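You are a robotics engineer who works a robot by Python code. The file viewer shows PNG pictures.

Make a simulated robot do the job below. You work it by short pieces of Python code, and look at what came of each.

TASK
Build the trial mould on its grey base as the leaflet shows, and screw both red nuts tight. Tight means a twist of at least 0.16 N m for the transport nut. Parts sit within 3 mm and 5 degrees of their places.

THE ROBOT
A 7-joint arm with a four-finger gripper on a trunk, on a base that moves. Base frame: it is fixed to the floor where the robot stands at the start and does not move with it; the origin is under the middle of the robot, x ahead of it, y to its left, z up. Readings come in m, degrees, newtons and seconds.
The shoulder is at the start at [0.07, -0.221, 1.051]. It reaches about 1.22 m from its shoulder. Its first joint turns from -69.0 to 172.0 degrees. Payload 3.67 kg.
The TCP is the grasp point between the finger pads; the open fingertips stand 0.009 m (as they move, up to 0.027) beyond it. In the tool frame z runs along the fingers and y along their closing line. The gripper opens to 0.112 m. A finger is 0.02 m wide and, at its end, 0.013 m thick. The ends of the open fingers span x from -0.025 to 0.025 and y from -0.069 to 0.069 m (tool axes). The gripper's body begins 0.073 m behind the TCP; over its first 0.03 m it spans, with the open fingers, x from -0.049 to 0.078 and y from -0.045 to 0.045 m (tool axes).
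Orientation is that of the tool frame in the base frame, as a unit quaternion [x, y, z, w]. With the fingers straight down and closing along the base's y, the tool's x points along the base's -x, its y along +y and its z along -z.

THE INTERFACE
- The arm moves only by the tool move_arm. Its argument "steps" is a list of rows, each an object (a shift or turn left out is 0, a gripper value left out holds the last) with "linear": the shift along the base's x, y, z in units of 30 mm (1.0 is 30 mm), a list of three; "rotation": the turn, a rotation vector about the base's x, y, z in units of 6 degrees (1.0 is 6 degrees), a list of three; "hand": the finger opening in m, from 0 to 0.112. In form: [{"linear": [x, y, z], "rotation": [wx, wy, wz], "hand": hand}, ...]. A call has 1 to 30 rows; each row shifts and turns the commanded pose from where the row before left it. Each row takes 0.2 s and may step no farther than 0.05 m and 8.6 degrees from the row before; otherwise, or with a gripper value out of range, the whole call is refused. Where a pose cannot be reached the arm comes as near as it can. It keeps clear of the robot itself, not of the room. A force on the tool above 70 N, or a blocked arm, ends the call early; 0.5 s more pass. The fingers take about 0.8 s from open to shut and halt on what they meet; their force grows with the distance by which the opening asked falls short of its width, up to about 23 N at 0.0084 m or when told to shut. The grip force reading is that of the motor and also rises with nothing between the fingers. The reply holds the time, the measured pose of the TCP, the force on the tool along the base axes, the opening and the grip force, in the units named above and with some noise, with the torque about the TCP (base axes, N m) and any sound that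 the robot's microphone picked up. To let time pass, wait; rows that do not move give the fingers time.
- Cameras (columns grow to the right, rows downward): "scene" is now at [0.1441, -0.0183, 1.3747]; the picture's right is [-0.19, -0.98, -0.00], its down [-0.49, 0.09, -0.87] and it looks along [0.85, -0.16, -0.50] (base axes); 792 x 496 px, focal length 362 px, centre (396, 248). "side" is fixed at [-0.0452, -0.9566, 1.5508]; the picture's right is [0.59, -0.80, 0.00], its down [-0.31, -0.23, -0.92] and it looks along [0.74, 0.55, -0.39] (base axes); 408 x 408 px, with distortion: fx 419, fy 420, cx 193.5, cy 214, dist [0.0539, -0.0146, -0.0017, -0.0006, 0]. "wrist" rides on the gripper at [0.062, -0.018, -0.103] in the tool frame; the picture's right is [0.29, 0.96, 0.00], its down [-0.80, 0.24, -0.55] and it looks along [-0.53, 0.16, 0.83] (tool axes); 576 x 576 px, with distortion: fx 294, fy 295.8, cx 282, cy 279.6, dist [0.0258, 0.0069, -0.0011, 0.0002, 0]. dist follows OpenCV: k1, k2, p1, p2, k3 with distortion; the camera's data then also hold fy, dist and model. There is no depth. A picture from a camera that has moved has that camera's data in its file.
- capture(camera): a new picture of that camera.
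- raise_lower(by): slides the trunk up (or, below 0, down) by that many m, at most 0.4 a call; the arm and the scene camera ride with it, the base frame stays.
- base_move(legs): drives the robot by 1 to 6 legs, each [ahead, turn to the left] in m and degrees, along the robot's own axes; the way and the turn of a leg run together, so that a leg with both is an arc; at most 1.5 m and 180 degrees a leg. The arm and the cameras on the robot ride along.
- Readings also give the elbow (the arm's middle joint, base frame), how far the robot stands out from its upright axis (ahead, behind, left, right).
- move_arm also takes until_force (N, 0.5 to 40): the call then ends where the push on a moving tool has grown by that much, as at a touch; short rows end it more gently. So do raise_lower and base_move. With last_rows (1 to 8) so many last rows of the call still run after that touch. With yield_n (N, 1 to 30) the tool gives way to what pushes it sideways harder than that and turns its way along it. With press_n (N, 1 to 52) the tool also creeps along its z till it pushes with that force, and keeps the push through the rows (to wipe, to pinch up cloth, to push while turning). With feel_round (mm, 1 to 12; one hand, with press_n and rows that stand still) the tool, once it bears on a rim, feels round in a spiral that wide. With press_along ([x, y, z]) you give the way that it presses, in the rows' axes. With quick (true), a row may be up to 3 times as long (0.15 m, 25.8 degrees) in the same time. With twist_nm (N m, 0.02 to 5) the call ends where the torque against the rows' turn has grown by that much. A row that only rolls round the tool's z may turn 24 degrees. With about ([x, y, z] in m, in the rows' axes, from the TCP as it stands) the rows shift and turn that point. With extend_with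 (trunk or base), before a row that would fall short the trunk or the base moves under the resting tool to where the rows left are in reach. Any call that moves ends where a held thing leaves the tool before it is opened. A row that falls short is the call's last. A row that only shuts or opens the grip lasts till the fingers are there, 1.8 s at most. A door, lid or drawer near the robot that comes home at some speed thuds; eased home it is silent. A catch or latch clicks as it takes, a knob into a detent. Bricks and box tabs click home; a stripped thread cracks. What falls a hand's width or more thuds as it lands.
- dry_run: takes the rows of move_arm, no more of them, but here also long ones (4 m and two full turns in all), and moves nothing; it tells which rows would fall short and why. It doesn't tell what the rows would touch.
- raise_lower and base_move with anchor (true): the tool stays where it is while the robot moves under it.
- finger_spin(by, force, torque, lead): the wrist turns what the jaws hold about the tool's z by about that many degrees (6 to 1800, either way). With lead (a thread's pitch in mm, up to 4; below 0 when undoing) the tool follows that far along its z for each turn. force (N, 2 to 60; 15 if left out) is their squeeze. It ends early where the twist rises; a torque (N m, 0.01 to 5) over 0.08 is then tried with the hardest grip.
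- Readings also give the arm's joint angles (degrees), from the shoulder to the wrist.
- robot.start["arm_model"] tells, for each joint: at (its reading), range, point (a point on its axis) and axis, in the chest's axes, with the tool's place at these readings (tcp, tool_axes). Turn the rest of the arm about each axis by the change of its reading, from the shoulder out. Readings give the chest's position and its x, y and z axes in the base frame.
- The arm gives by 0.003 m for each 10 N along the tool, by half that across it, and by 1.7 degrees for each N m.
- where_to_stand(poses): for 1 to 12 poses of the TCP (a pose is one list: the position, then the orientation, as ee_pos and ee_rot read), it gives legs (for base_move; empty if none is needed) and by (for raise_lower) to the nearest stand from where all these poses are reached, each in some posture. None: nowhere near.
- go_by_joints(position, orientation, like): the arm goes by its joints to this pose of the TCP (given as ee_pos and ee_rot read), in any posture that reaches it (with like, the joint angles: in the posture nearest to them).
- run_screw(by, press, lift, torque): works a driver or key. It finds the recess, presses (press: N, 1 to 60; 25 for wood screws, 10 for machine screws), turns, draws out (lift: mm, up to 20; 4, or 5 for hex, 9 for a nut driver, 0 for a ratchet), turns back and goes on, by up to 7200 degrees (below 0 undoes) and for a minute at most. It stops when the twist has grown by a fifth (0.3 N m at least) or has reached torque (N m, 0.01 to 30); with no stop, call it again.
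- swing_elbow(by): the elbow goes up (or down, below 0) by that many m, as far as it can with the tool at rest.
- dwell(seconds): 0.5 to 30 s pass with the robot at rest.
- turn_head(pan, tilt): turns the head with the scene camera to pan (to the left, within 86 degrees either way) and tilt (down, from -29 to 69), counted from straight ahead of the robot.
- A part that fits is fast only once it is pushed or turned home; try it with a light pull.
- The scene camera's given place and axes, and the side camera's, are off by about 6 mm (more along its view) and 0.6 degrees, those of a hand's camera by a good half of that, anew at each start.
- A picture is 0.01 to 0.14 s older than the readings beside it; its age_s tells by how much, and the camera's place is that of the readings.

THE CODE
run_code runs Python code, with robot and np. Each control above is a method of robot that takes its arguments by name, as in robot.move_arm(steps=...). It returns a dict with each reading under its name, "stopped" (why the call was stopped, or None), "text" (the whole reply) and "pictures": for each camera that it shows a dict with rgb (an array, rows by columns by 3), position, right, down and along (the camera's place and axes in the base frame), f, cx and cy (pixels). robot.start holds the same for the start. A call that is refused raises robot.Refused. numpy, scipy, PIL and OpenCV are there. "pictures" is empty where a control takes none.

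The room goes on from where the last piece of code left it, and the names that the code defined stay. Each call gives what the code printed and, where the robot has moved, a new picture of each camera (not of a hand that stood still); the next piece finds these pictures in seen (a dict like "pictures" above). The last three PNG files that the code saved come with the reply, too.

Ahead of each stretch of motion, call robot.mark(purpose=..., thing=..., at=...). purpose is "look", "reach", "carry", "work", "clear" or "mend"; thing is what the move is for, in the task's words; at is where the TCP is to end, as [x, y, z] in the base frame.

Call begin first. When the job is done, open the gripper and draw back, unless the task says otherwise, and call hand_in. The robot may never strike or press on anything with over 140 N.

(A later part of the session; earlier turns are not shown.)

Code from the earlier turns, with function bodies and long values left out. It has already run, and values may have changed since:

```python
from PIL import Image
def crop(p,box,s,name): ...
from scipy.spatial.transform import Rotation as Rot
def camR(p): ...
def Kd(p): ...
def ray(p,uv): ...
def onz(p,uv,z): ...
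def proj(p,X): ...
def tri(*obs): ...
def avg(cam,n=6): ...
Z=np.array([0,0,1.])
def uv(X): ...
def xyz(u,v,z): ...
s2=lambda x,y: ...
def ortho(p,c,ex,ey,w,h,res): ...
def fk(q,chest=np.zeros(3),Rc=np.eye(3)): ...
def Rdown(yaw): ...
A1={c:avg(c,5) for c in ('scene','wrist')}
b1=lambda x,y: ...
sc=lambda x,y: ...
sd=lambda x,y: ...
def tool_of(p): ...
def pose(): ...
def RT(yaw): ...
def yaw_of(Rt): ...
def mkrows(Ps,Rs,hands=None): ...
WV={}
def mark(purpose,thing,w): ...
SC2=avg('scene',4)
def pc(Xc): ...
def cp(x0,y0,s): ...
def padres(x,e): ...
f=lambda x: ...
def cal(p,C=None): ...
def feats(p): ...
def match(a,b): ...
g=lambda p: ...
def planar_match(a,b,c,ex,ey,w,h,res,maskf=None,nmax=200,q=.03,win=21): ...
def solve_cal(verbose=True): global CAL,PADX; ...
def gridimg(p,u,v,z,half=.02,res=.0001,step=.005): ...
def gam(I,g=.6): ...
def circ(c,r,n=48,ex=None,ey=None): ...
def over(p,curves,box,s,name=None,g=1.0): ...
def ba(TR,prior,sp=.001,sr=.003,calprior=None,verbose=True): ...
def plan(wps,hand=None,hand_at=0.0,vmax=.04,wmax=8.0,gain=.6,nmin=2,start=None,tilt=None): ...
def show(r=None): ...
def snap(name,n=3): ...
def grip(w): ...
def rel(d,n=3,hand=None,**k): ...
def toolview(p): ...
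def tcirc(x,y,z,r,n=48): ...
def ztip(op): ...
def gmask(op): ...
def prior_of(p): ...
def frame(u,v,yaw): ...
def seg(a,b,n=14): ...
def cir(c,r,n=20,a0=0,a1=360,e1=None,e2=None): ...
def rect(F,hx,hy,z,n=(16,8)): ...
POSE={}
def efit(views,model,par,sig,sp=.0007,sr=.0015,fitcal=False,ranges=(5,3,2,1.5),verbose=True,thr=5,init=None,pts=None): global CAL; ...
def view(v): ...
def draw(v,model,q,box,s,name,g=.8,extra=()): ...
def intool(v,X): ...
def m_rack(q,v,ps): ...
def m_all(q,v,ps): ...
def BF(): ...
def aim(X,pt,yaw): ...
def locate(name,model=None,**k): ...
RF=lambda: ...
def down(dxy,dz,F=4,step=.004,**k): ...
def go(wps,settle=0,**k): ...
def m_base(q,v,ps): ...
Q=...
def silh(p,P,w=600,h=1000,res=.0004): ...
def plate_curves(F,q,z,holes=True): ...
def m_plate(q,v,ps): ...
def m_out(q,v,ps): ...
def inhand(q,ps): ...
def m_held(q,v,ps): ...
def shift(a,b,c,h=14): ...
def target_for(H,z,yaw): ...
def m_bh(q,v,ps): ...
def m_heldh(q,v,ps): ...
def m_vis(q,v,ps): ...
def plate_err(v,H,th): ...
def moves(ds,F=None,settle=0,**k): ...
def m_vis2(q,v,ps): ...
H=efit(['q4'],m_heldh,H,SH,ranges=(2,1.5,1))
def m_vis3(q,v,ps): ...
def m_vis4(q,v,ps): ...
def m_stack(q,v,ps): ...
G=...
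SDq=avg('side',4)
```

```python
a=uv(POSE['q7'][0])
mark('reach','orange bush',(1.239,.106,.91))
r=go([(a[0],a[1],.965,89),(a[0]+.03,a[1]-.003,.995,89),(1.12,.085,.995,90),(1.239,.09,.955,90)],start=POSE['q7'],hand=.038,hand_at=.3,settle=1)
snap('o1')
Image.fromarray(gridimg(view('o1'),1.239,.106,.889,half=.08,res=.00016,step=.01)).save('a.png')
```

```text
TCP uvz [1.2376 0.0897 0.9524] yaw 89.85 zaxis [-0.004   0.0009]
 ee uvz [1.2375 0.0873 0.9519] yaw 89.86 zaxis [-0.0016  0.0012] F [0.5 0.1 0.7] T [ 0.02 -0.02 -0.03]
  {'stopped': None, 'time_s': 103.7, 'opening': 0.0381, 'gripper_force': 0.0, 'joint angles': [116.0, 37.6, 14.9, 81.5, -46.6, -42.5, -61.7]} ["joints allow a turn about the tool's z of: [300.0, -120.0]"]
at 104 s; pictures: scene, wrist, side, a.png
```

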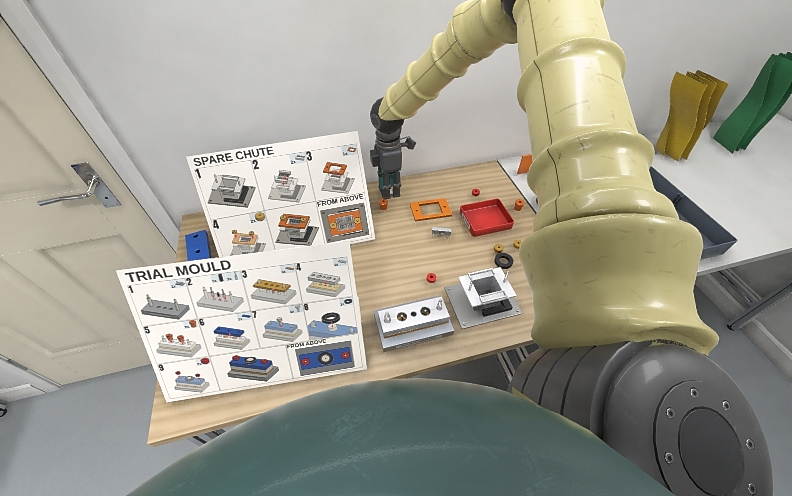

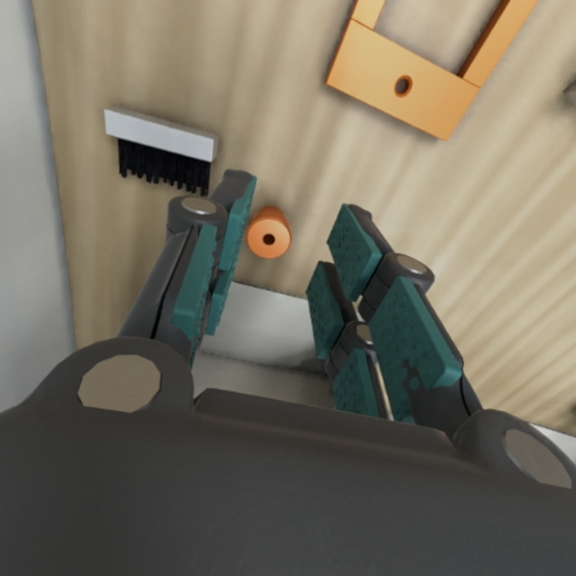

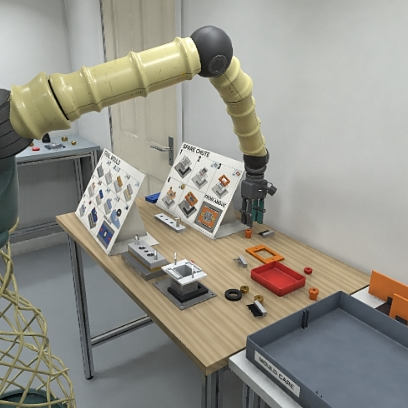

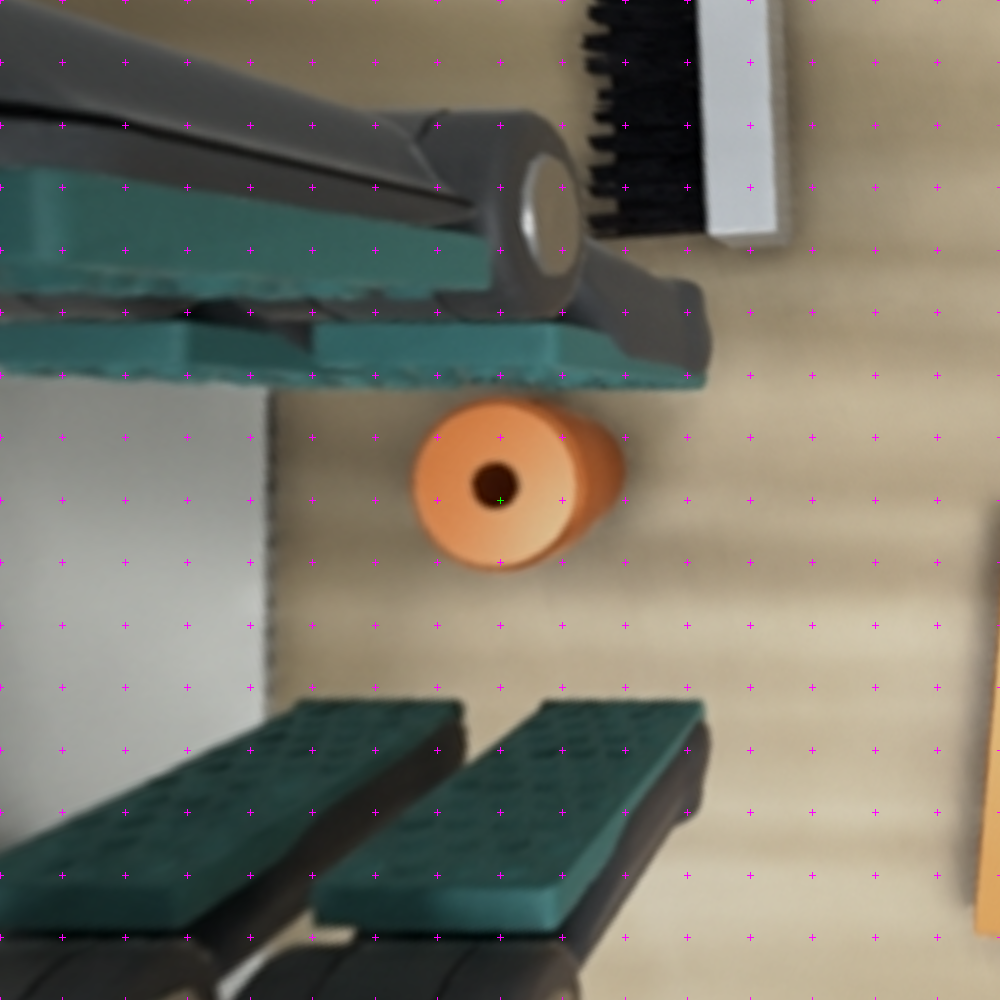

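```python
r=go([(1.2413,.1062,.924,90)],start=prior_of(WV['o1']),vmax=.012,settle=1)
snap('o2')
def m_disc(q,v,ps):
    c=xyz(q['u'],q['v'],q['z']);return [cir(c,q['ri'],20),cir(c,q['ro'],32)]
B1=efit(['o1','o2'],m_disc,dict(u=1.2413,v=.1068,z=.889,ri=.0037,ro=.013),dict(u=.003,v=.003,z=.003,ri=.001,ro=.001))
c=xyz(B1['u'],B1['v'],0)
draw('o2',m_disc,B1,(220,170,350,290),8,'a.png',extra=[circ(c+Z*(B1['z']-.001),.014),circ(c+Z*(B1['z']-.01),.014),circ(c+Z*.860,.0105)])
X=onz(view('p1'),(19.4,227.3),B1['z']);c=X*[1,1,0];print(uv(X))
over(view('p1'),[circ(X,B1['ri']),circ(X,B1['ro']),circ(X-Z*.001,.014),circ(X-Z*.01,.014),circ(c+Z*.860,.0105)],(0,180,90,260),10,'b.png');
```

```text
TCP uvz [1.2414 0.1078 0.9237] yaw 89.98 zaxis [-0.0033  0.0022]
 ee uvz [1.2412 0.1048 0.9247] yaw 89.86 zaxis [-0.0016  0.0012] F [ 0.1 -0.2  0. ] T [ 0.01 -0.04  0.02]
  {'stopped': None, 'time_s': 105.2, 'opening': 0.0381, 'gripper_force': 0.0, 'joint angles': [112.6, 35.8, 16.0, 79.6, -45.8, -41.0, -61.2]} ["joints allow a turn about the tool's z of: [300.0, -120.0]"]
{'u': (1.24131, 0.00056), 'v': (0.10705, 0.00117), 'z': (0.88885, 0.00236), 'ri': (0.00369, 7e-05), 'ro': (0.01285, 0.00021)}
o1 [1.2374 0.0886 0.9522] yaw 89.85 [-0.0029  0.001 ] d [-0.0001  0.0002  0.0001] n 52 med 0.08
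o2 [1.2414 0.1062 0.9242] yaw 89.92 [-0.0026  0.0016] d [ 0.0001 -0.0002 -0.    ] n 47 med 0.09
[ 1.1224 -0.2956  0.8888]
at 105 s; pictures: scene, wrist, side, a.png, b.png
```

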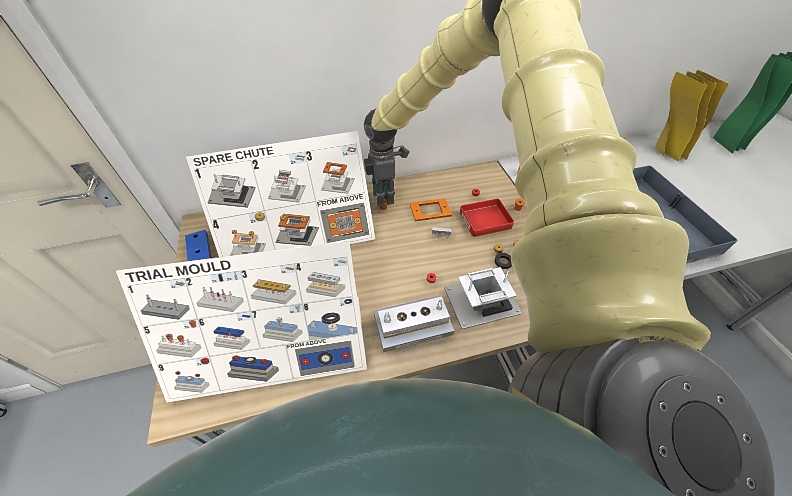

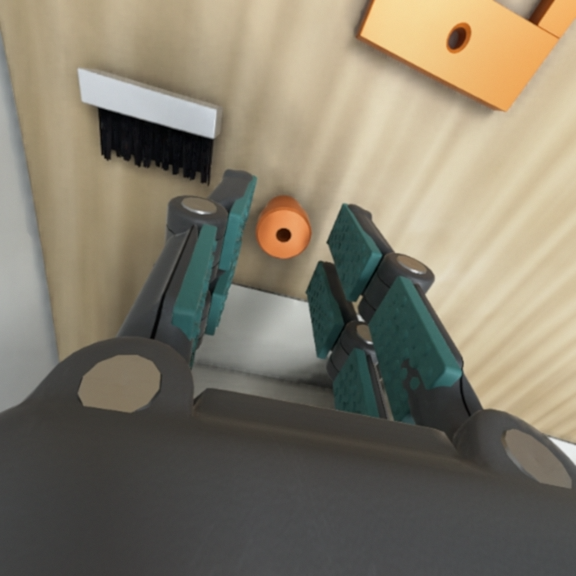

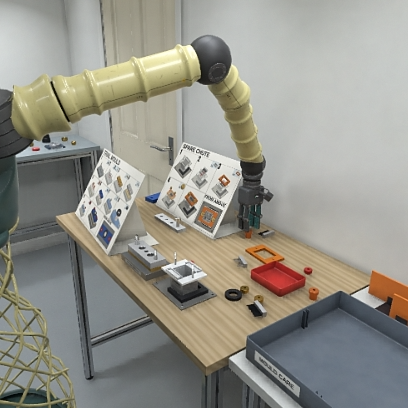

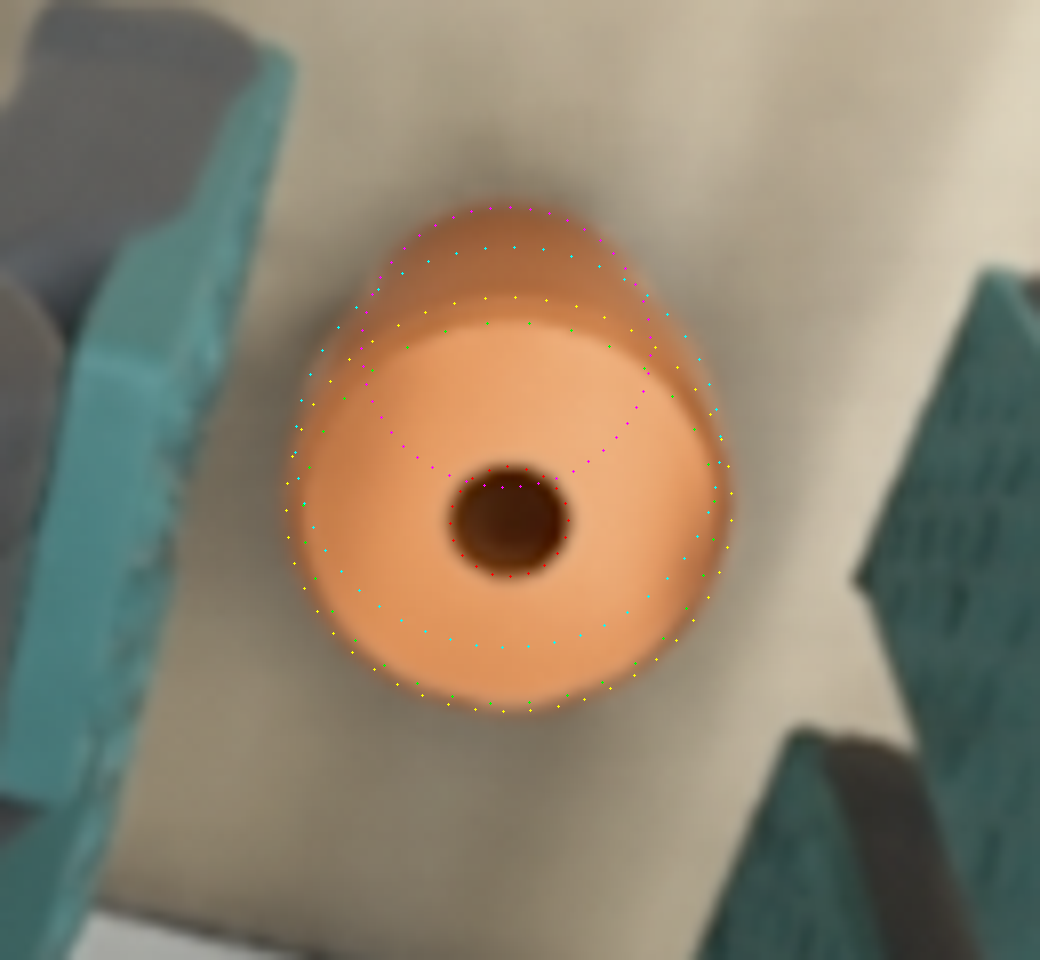

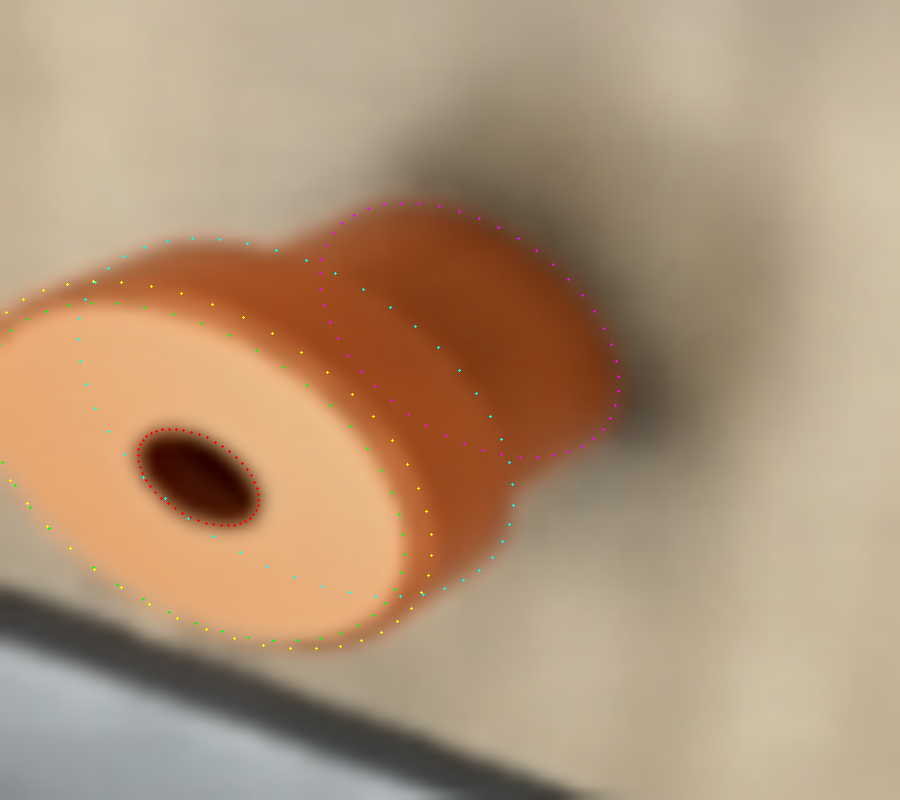

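```python
P=uv(POSE['o2'][0])
r=rel((B1['u']-P[0],B1['v']-P[1]-.0002,.9083-P[2]),3)
r=grip(0.0);snap('o3')
def m_hdisc(q,v,ps):
    P,Rt=ps;Rl=Rt@Rot.from_rotvec(np.radians([q['rx'],q['ry'],0])).as_matrix();c=P+Rt@np.array([q['x'],q['y'],q['zt']]);k=dict(e1=Rl[:,0],e2=Rl[:,1])
    cu=[cir(c,q['ri'],24,**k),cir(c,q['ro'],40,**k)]
    if q.get('rb'): cu.append(cir(c+Rl[:,2]*q['h'],q['rb'],12,-55,25,**k))
    return cu
HB=efit(['o3'],m_hdisc,dict(x=0,y=0,zt=.0195,rx=0,ry=0,ri=B1['ri'],ro=B1['ro'],rb=.0105,h=.030),dict(x=.0007,y=.001,zt=.002,ry=2),ranges=(3,2,1))
draw('o3',m_hdisc,HB,(220,170,360,300),7,'a.png');
```

```text
TCP uvz [1.2411 0.1084 0.9081] yaw 89.92 zaxis [-0.0048 -0.0003]
 ee uvz [1.2404 0.1061 0.908 ] yaw 89.86 zaxis [-0.0016  0.0012] F [ 0.4 -0.6  0.5] T [-0.01  0.01  0.  ]
  {'stopped': None, 'time_s': 106.3, 'opening': 0.0381, 'gripper_force': 0.1, 'joint angles': [111.0, 35.5, 16.3, 78.7, -45.6, -40.3, -61.4]} ["joints allow a turn about the tool's z of: [300.0, -120.0]"]
TCP uvz [1.2405 0.1085 0.9077] yaw 89.83 zaxis [-0.0048  0.0014]
 ee uvz [1.2414 0.1073 0.9083] yaw 89.86 zaxis [-0.0016  0.0012] F [ 0.4 -0.3 -0.9] T [0.01 0.03 0.04]
  {'stopped': None, 'time_s': 106.8, 'opening': 0.0257, 'gripper_force': 23.2, 'joint angles': [110.9, 35.5, 16.3, 78.5, -45.6, -40.3, -61.5]} ['mean force: [0.1, 0.05, 0.19]', "joints allow a turn about the tool's z of: [300.0, -120.0]"]
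{'x': (-0.00022, 0.00013), 'y': (-0.00014, 6e-05), 'zt': (0.01893, 0.00027), 'ry': (-0.11879, 0.14539)}
o3 [1.2409 0.1079 0.908 ] yaw 89.84 [-0.0032  0.0013] d [-0.  0.  0.] n 53 med 0.09
at 107 s; pictures: scene, wrist, side, a.png
```

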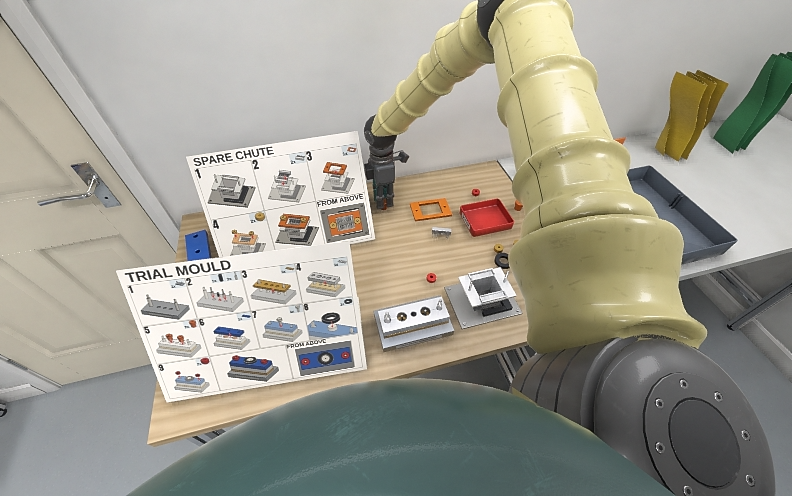

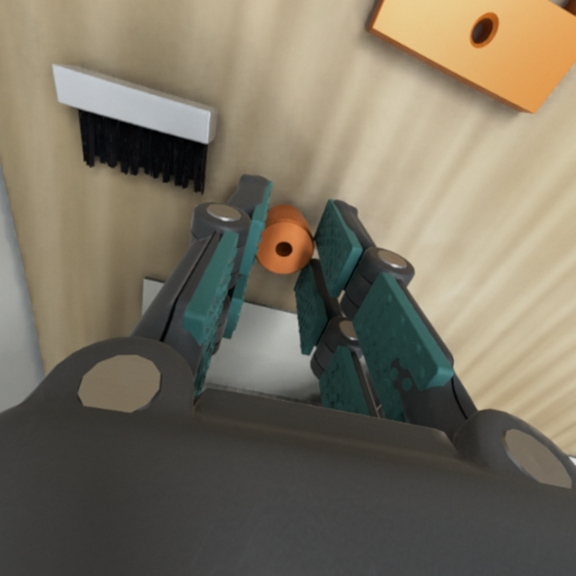

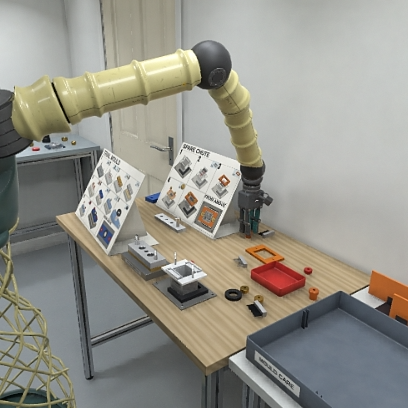

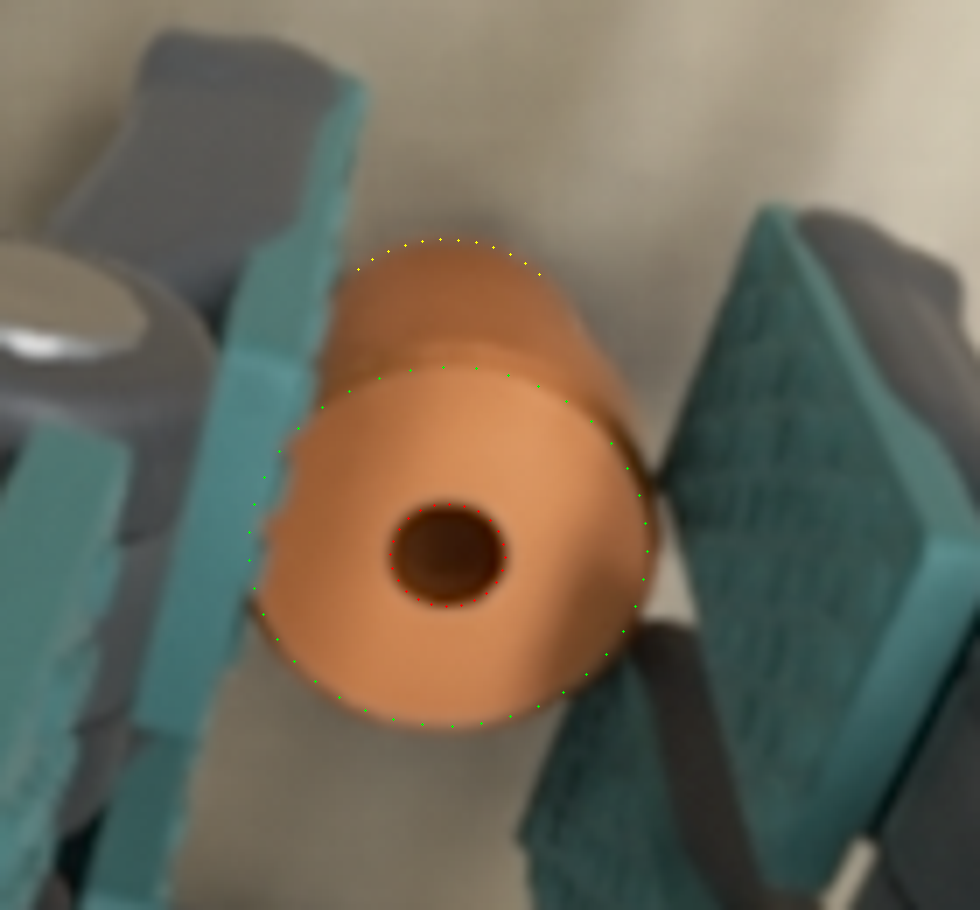

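```python
GF=lambda:frame(G['u'],G['v'],G['yaw'])
def m_grey(q,v,ps):
    F=GF();return m_vis4(0,0,0)+rect(F,G['w'],G['l'],G['z'],(24,10))
def tip_of(HB): 
    Rl=Rot.from_rotvec(np.radians([HB['rx'],HB['ry'],0])).as_matrix();return np.array([HB['x'],HB['y'],HB['zt']])+Rl[:,2]*HB['h']
GL=GF()(0,Q['hp'],G['z']);GR=GF()(0,-Q['hp'],G['z'])
w=aim(GL+Z*.0105,tip_of(HB),89.2);a=uv(POSE['o3'][0])
mark('carry','orange bush',(w[0],w[1],.943))
r=go([(a[0],a[1]-.002,.925,90),(a[0]-.03,.09,.965,90),(1.08,.1,1.0,90),(.9,w[1]-.004,1.005,89.2),(w[0]+.008,w[1],.992,89.2),w],start=POSE['o3'],settle=3)
snap('q8');HB=efit(['q8'],m_hdisc,HB,dict(x=.0005,y=.0005,zt=.001,ry=1),ranges=(2,1))
efit(['q8'],m_grey,Q,{},sp=.001,ranges=(4,2,1,1));P,Rt=POSE['q8'];e=uv(P+Rt@tip_of(HB)-GL);print('err',e)
draw('q8',m_grey,Q,(170,20,450,330),4,'a.png',extra=[circ(GL,.0122),circ(GR,.0122)]+[c[0] for c in m_hdisc(HB,0,POSE['q8'])]);
```

```text
TCP uvz [0.8284 0.1696 0.9732] yaw 89.28 zaxis [-0.0021  0.0015]
 ee uvz [0.8275 0.1677 0.9737] yaw 89.38 zaxis [-0.0016  0.0012] F [-0.4 -0.  -0.7] T [ 0.06 -0.01  0.  ]
  {'stopped': None, 'time_s': 110.6, 'opening': 0.0257, 'gripper_force': 22.7, 'joint angles': [129.2, -4.5, -13.6, 140.1, -54.3, 16.4, -22.6]} ['mean force: [-0.03, -0.22, -0.86]', "joints allow a turn about the tool's z of: [340.0, -50.0]"]
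{'x': (0.00014, 0.00015), 'y': (-0.00023, 6e-05), 'zt': (0.0181, 0.00029), 'ry': (0.2213, 0.17741)}
q8 [0.828  0.1687 0.9735] yaw 89.33 [-0.0019  0.0013] d [ 0. -0.  0.] n 49 med 0.15
{}
q8 [0.8283 0.1679 0.9736] yaw 89.41 [-0.0015  0.0014] d [ 0.0003 -0.0008  0.0002] n 53 med 0.08
err [ 0.0001 -0.0013  0.0121]
at 111 s; pictures: scene, wrist, side, a.png
```

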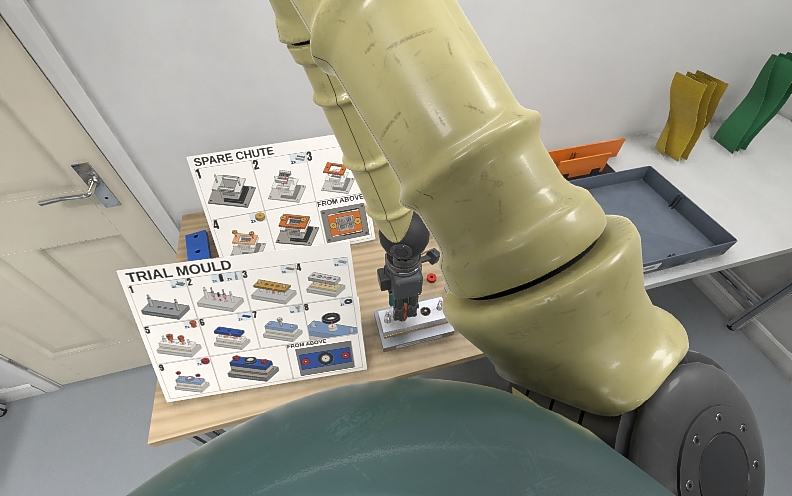

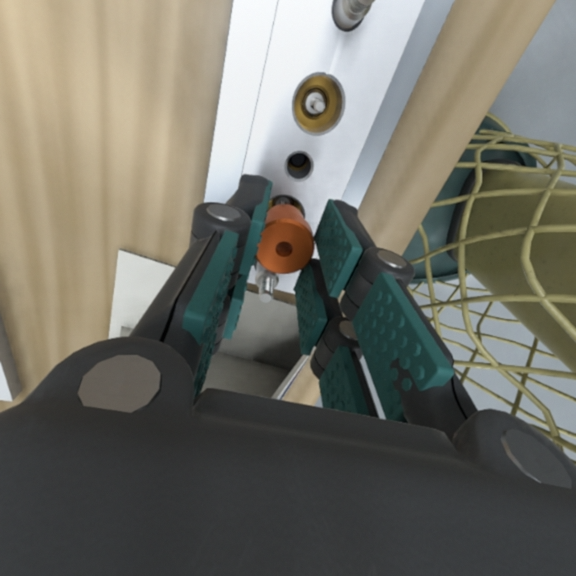

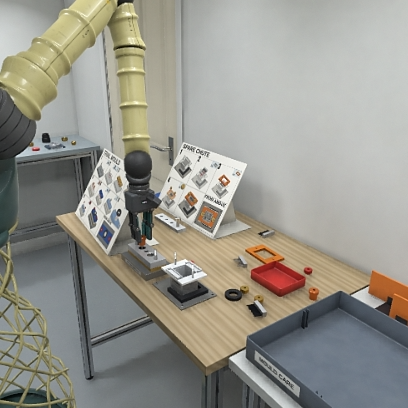

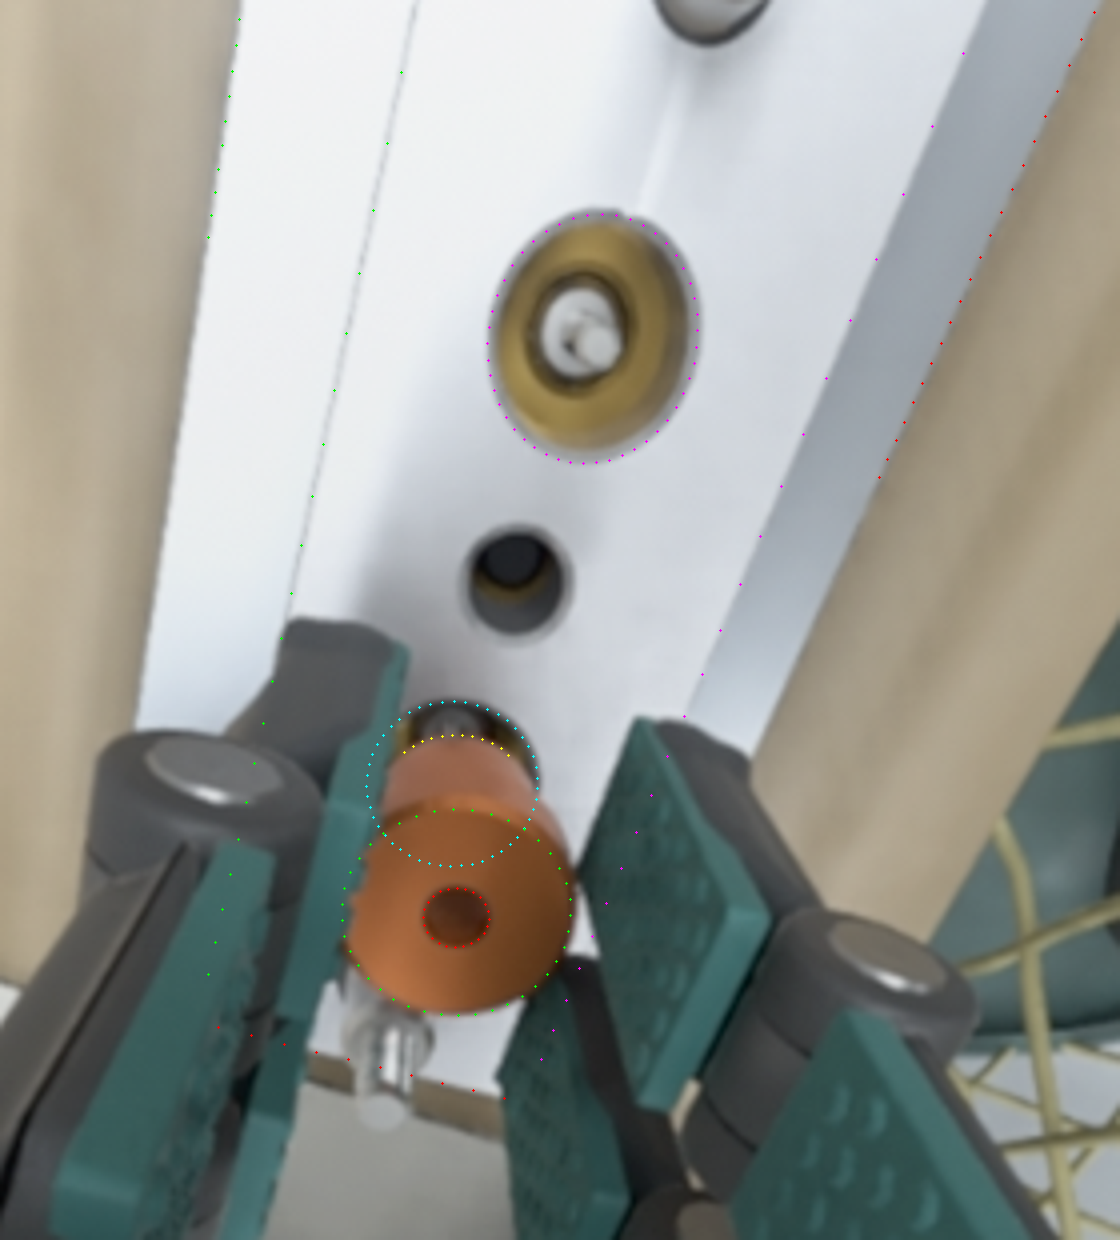

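```python
HB.update(x=-.0001,y=-.00018,zt=.0186,ry=0)
def m_grey2(q,v,ps): return m_grey(q,v,ps)+[cir(GR,.0124,32),cir(GF()(0,0,G['z']),.0075,20)]
efit(['q8'],m_grey2,Q,{},sp=.001,ranges=(1.2,1));P,Rt=POSE['q8'];e=uv(P+Rt@tip_of(HB)-GL);print('err',e)
r=down(-e[:2]*.85,e[2]+.0215,F=7)
snap('q9');efit(['q9'],m_grey2,Q,{},sp=.001,ranges=(4,2,1,1));P,Rt=POSE['q9'];e=uv(P+Rt@tip_of(HB)-GL);print('err',e)
draw('q9',m_grey2,Q,(170,20,450,330),4,'a.png',extra=[c[0] for c in m_hdisc(HB,0,POSE['q9'])]);
```

```text
{}
q8 [0.8285 0.1682 0.9735] yaw 89.36 [-0.0024  0.0008] d [ 0.0005 -0.0005  0.    ] n 100 med 0.11
err [ 0.0001 -0.0006  0.0115]
TCP uvz [0.8291 0.1706 0.9421] yaw 89.37 zaxis [-0.0026  0.0019]
 ee uvz [0.8286 0.1671 0.9423] yaw 89.38 zaxis [-0.0016  0.0012] F [-0.2  0.3  1.7] T [0.03 0.02 0.05]
  {'stopped': "stopped in row 9: the force on the tool changed by as much as was asked; the commanded pose now lies on the row's line, as far along as the tool got", 'time_s': 113.2, 'opening': 0.0257, 'gripper_force': 22.9, 'joint angles': [124.1, -6.6, -14.5, 138.3, -51.3, 20.2, -23.9]} ["joints allow a turn about the tool's z of: [340.0, -40.0]"]
{}
q9 [0.8286 0.1685 0.942 ] yaw 89.45 [-0.0002  0.0019] d [-0.0003 -0.0003 -0.0002] n 102 med 0.20
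err [ 0.0004 -0.0003 -0.02  ]
at 113 s; pictures: scene, wrist, side, a.png
```

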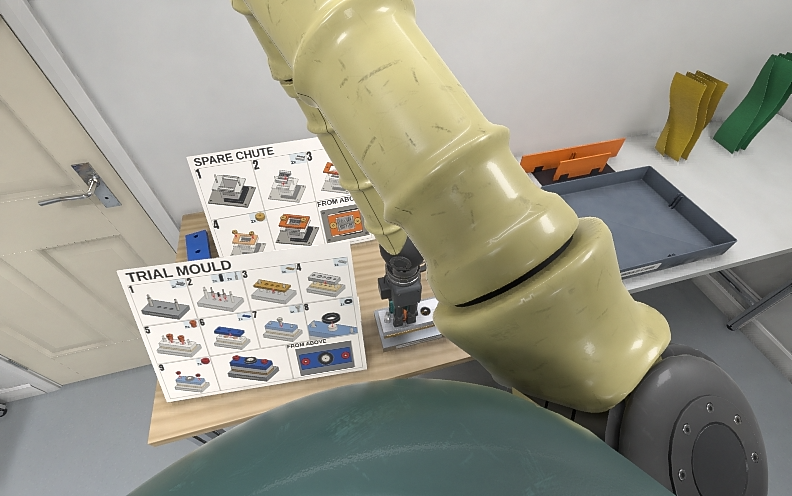

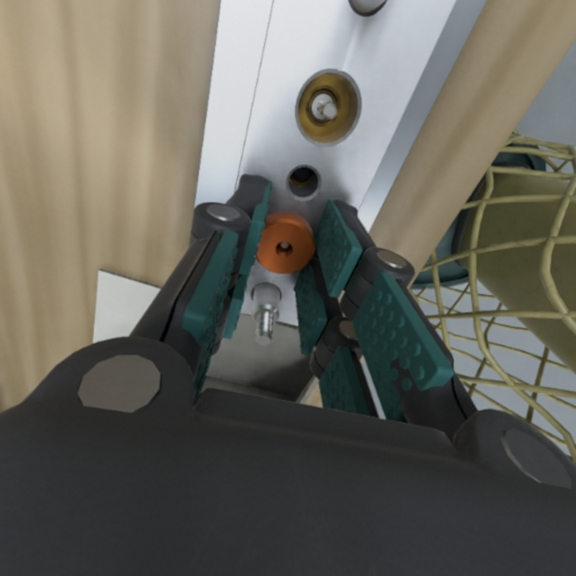

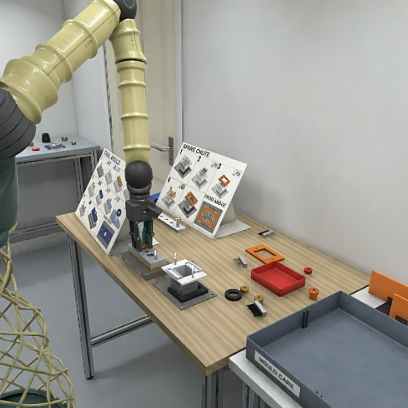

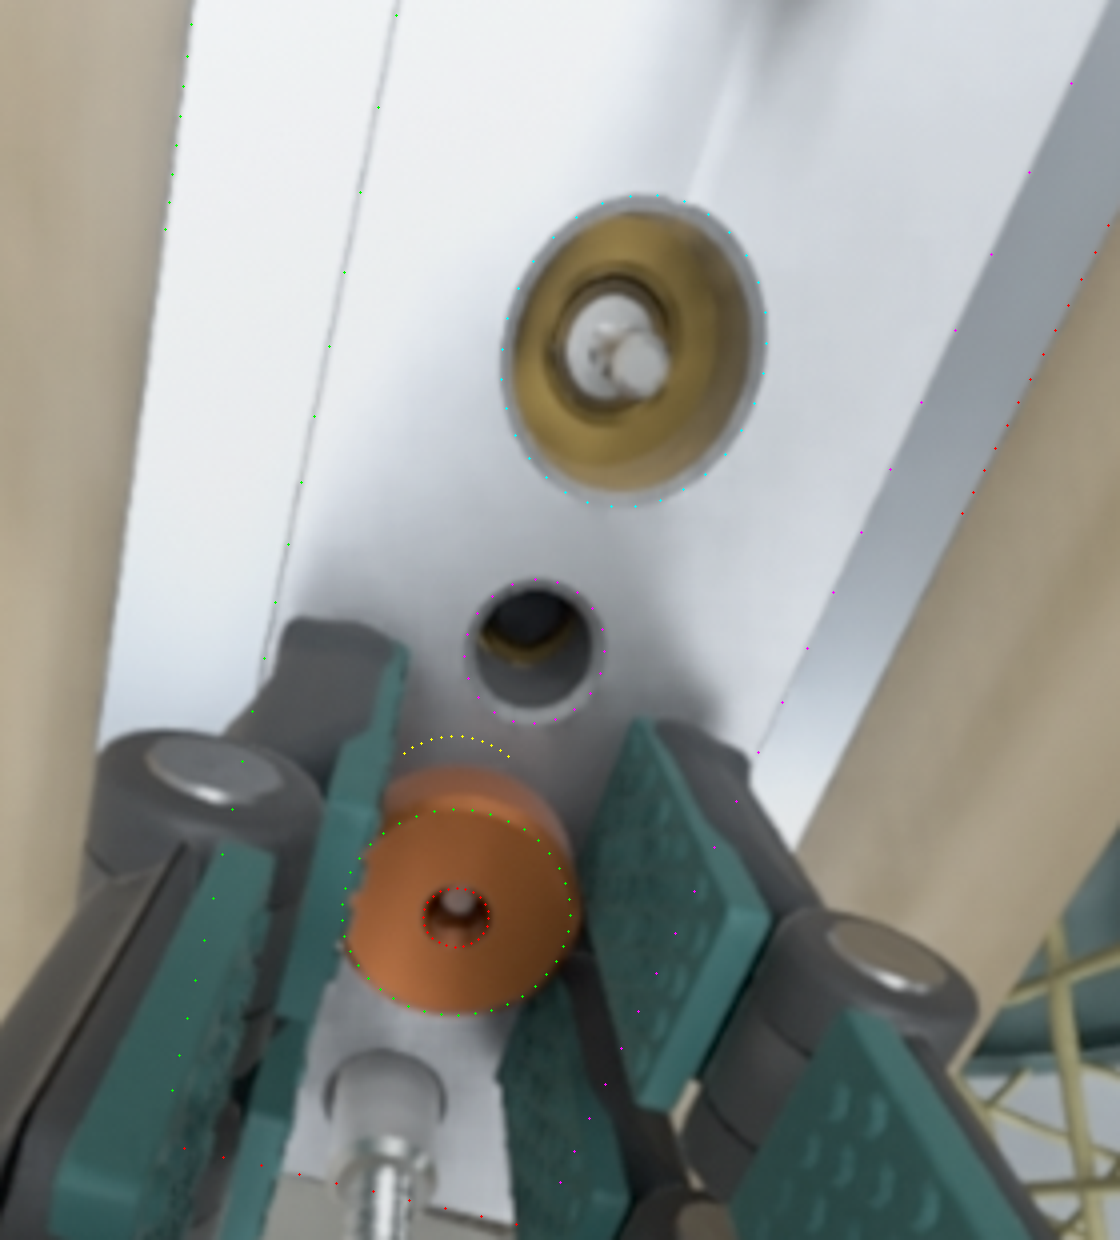

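```python
mark('clear','orange bush',(.828,.169,.99))
r=grip(.038);a=uv(POSE['q9'][0])
mark('reach','second orange bush',(1.1224,-.2956,.908))
r=go([(a[0],a[1],.975,89.4),(a[0]+.035,a[1]-.01,1.005,89.4),(1.0,-.03,1.02,90),(1.115,-.275,.97,90),(1.1224,-.2956,.928,90)],start=POSE['q9'],settle=2)
snap('o4')
B2=efit(['o4'],m_disc,dict(B1,u=1.1224,v=-.2956),dict(u=.003,v=.003,z=.001),ranges=(7,4,2,1))
draw('o4',m_disc,B2,(220,170,350,290),6,'a.png');
```

```text
TCP uvz [0.8293 0.1704 0.9418] yaw 89.37 zaxis [-0.003   0.0022]
 ee uvz [0.8289 0.1668 0.942 ] yaw 89.38 zaxis [-0.0016  0.0012] F [-0.   0.4  0.3] T [-0.04 -0.   -0.05]
  {'stopped': None, 'time_s': 113.7, 'opening': 0.0377, 'gripper_force': 0.1, 'joint angles': [124.1, -6.6, -14.5, 138.2, -51.4, 20.2, -23.9]} ['mean force: [-0.19, -0.11, 0.25]', "joints allow a turn about the tool's z of: [340.0, -40.0]"]
TCP uvz [ 1.12   -0.2918  0.9296] yaw 89.71 zaxis [0.0032 0.0027]
 ee uvz [ 1.1213 -0.2936  0.9297] yaw 89.54 zaxis [ 0.0044 -0.0007] F [-0.7 -0.5 -0.3] T [ 0.02 -0.02  0.03]
  {'stopped': None, 'time_s': 119.1, 'opening': 0.0377, 'gripper_force': 0.0, 'joint angles': [139.8, 63.7, -10.8, 85.8, -56.7, -41.9, -81.9]} ['mean force: [-0.08, 0.09, -0.16]', "joints allow a turn about the tool's z of: [330.0, -90.0]"]
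{'u': (1.12318, 0.00069), 'v': (-0.29446, 0.00069), 'z': (0.88856, 0.00061)}
o4 [ 1.1206 -0.2928  0.9298] yaw 89.62 [0.0037 0.001 ] d [-0.     -0.0001  0.0001] n 52 med 0.08
at 119 s; pictures: scene, wrist, side, a.png
```

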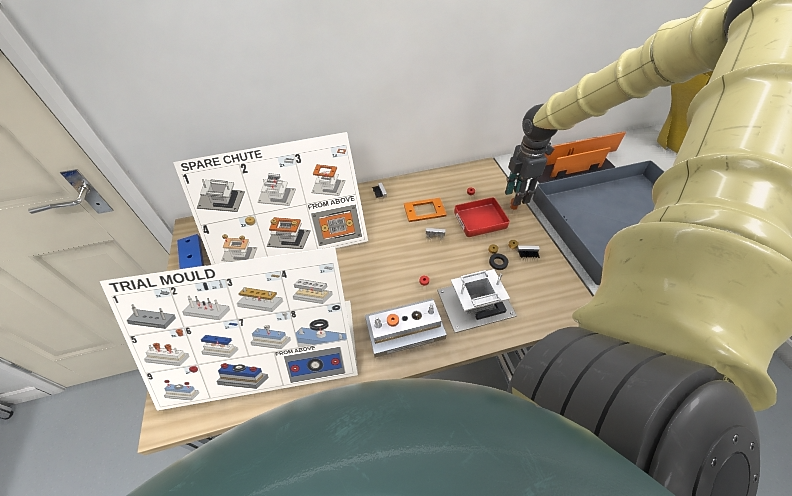

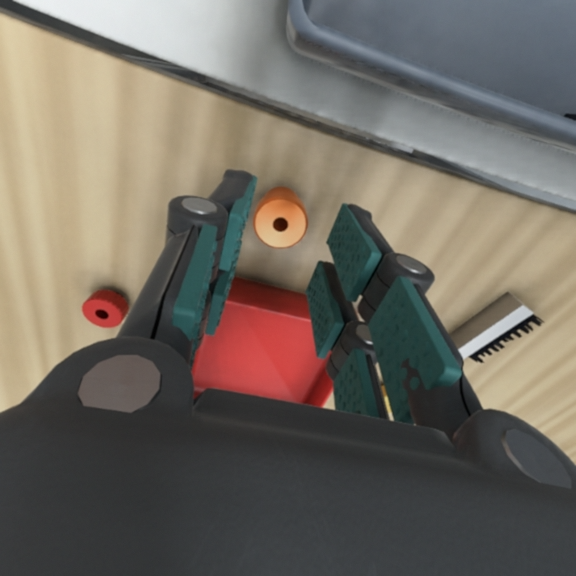

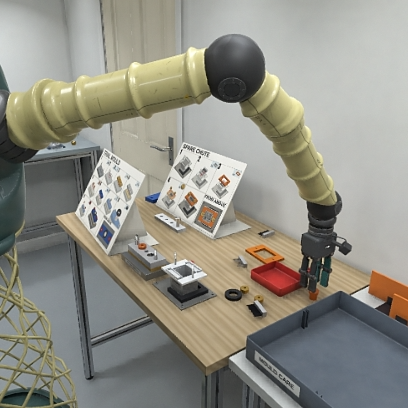

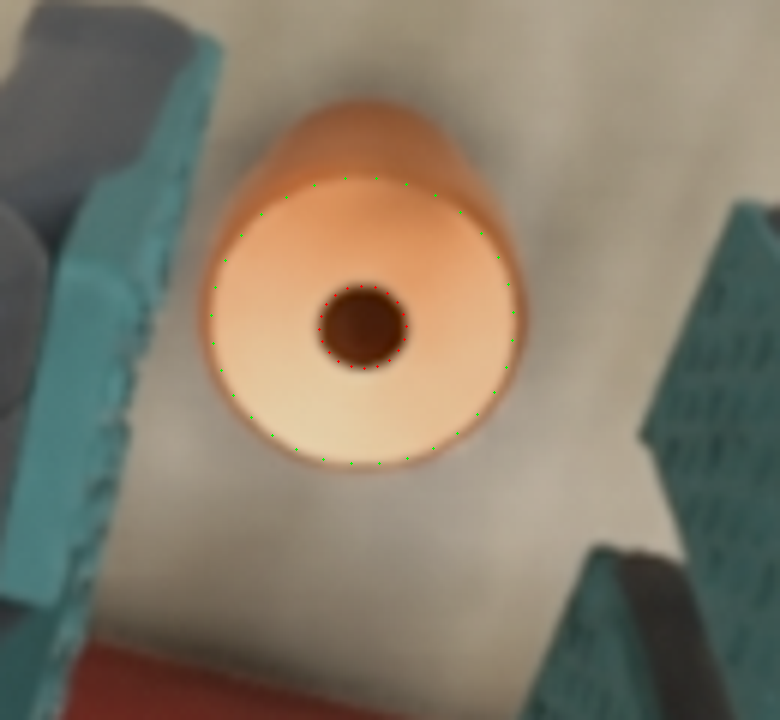

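```python
SCo=avg('scene',4);print(r['trunk travel left (down, up)'],r['chest position'])
P=uv(POSE['o4'][0])
r=rel(((B2['u']-P[0])*.9,(B2['v']-P[1])*.9,B2['z']+.0195-P[2]),4)
r=grip(0.0);snap('o5')
HB=efit(['o5'],m_hdisc,HB,dict(x=.0005,y=.001,zt=.002,ry=2),ranges=(3,2,1))
assert .023<r['opening']<.028 and abs(HB['ry'])<1.5
w=aim(GR+Z*.0105,tip_of(HB),89.2);a=uv(POSE['o5'][0])
mark('carry','second orange bush',(w[0],w[1],.942))
r=go([(a[0],a[1],.935,89.6),(a[0]-.012,a[1]+.03,.985,89.6),(1.03,-.05,1.015,89.4),(.91,w[1]-.012,1.01,89.2),(w[0]+.008,w[1],.992,89.2),w],start=POSE['o5'],settle=3)
snap('q10');HB2=efit(['q10'],m_hdisc,HB,dict(x=.0003,y=.0005,zt=.001,ry=1),ranges=(2,1))
efit(['q10'],m_grey,Q,{},sp=.001,ranges=(4,2,1,1));P,Rt=POSE['q10'];e=uv(P+Rt@tip_of(HB)-GR);print('err',e,uv(P+Rt@tip_of(HB2)-GR))
draw('q10',m_grey,Q,(170,20,450,330),4,'a.png',extra=[circ(GL+Z*.01,.01285),circ(GR,.0124)]+[c[0] for c in m_hdisc(HB,0,POSE['q10'])]);
```

```text
[-0.809, 0.031] [0.3985, 0.1536, 1.3644]
TCP uvz [ 1.1244 -0.292   0.9059] yaw 89.67 zaxis [0.0016 0.0053]
 ee uvz [ 1.1252 -0.2947  0.9065] yaw 89.70 zaxis [0.0056 0.0009] F [0.3 0.4 0.4] T [0.02 0.02 0.01]
  {'stopped': None, 'time_s': 120.2, 'opening': 0.0377, 'gripper_force': 0.1, 'joint angles': [133.8, 64.8, -6.5, 82.6, -55.6, -41.4, -84.0]} ["joints allow a turn about the tool's z of: [330.0, -90.0]"]
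TCP uvz [ 1.1259 -0.2926  0.9057] yaw 90.08 zaxis [0.0037 0.0052]
 ee uvz [ 1.1255 -0.2945  0.9065] yaw 90.11 zaxis [0.0067 0.0025] F [0.3 0.8 0.4] T [-0.01 -0.01  0.01]
  {'stopped': None, 'time_s': 120.8, 'opening': 0.0258, 'gripper_force': 22.9, 'joint angles': [133.7, 65.0, -6.3, 82.5, -55.5, -41.5, -84.5]} ['mean force: [-0.26, -0.29, 0.14]', "joints allow a turn about the tool's z of: [330.0, -90.0]"]
{'x': (0.0012, 0.00016), 'y': (-7e-05, 7e-05), 'zt': (0.01838, 0.0003), 'ry': (0.20034, 0.19511)}
o5 [ 1.1257 -0.2936  0.9061] yaw 90.09 [0.0052 0.0039] d [0. 0. 0.] n 50 med 0.12
TCP uvz [0.8252 0.112  0.9726] yaw 88.97 zaxis [ 0.0008 -0.0012]
 ee uvz [0.826  0.1107 0.973 ] yaw 88.96 zaxis [ 0.0044 -0.0008] F [ 0.3  0.1 -0.4] T [0.02 0.02 0.03]
  {'stopped': None, 'time_s': 126.3, 'opening': 0.0258, 'gripper_force': 22.7, 'joint angles': [128.5, 1.1, -19.5, 140.7, -53.4, 17.9, -31.4]} ['mean force: [0.0, -0.01, -0.8]', "joints allow a turn about the tool's z of: [350.0, -90.0]"]
{'x': (0.00152, 0.00013), 'y': (-0.00016, 7e-05), 'zt': (0.01744, 0.00026), 'ry': (0.434, 0.15836)}
q10 [0.8256 0.1114 0.9728] yaw 88.96 [ 0.0026 -0.001 ] d [0. 0. 0.] n 50 med 0.15
{}
q10 [0.8265 0.1118 0.9726] yaw 88.98 [ 0.0008 -0.0004] d [ 0.001   0.0004 -0.0002] n 97 med 0.12
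err [-0.0009 -0.0027  0.0108] [-0.0008 -0.0031  0.0117]
at 126 s; pictures: scene, wrist, side, a.png
```

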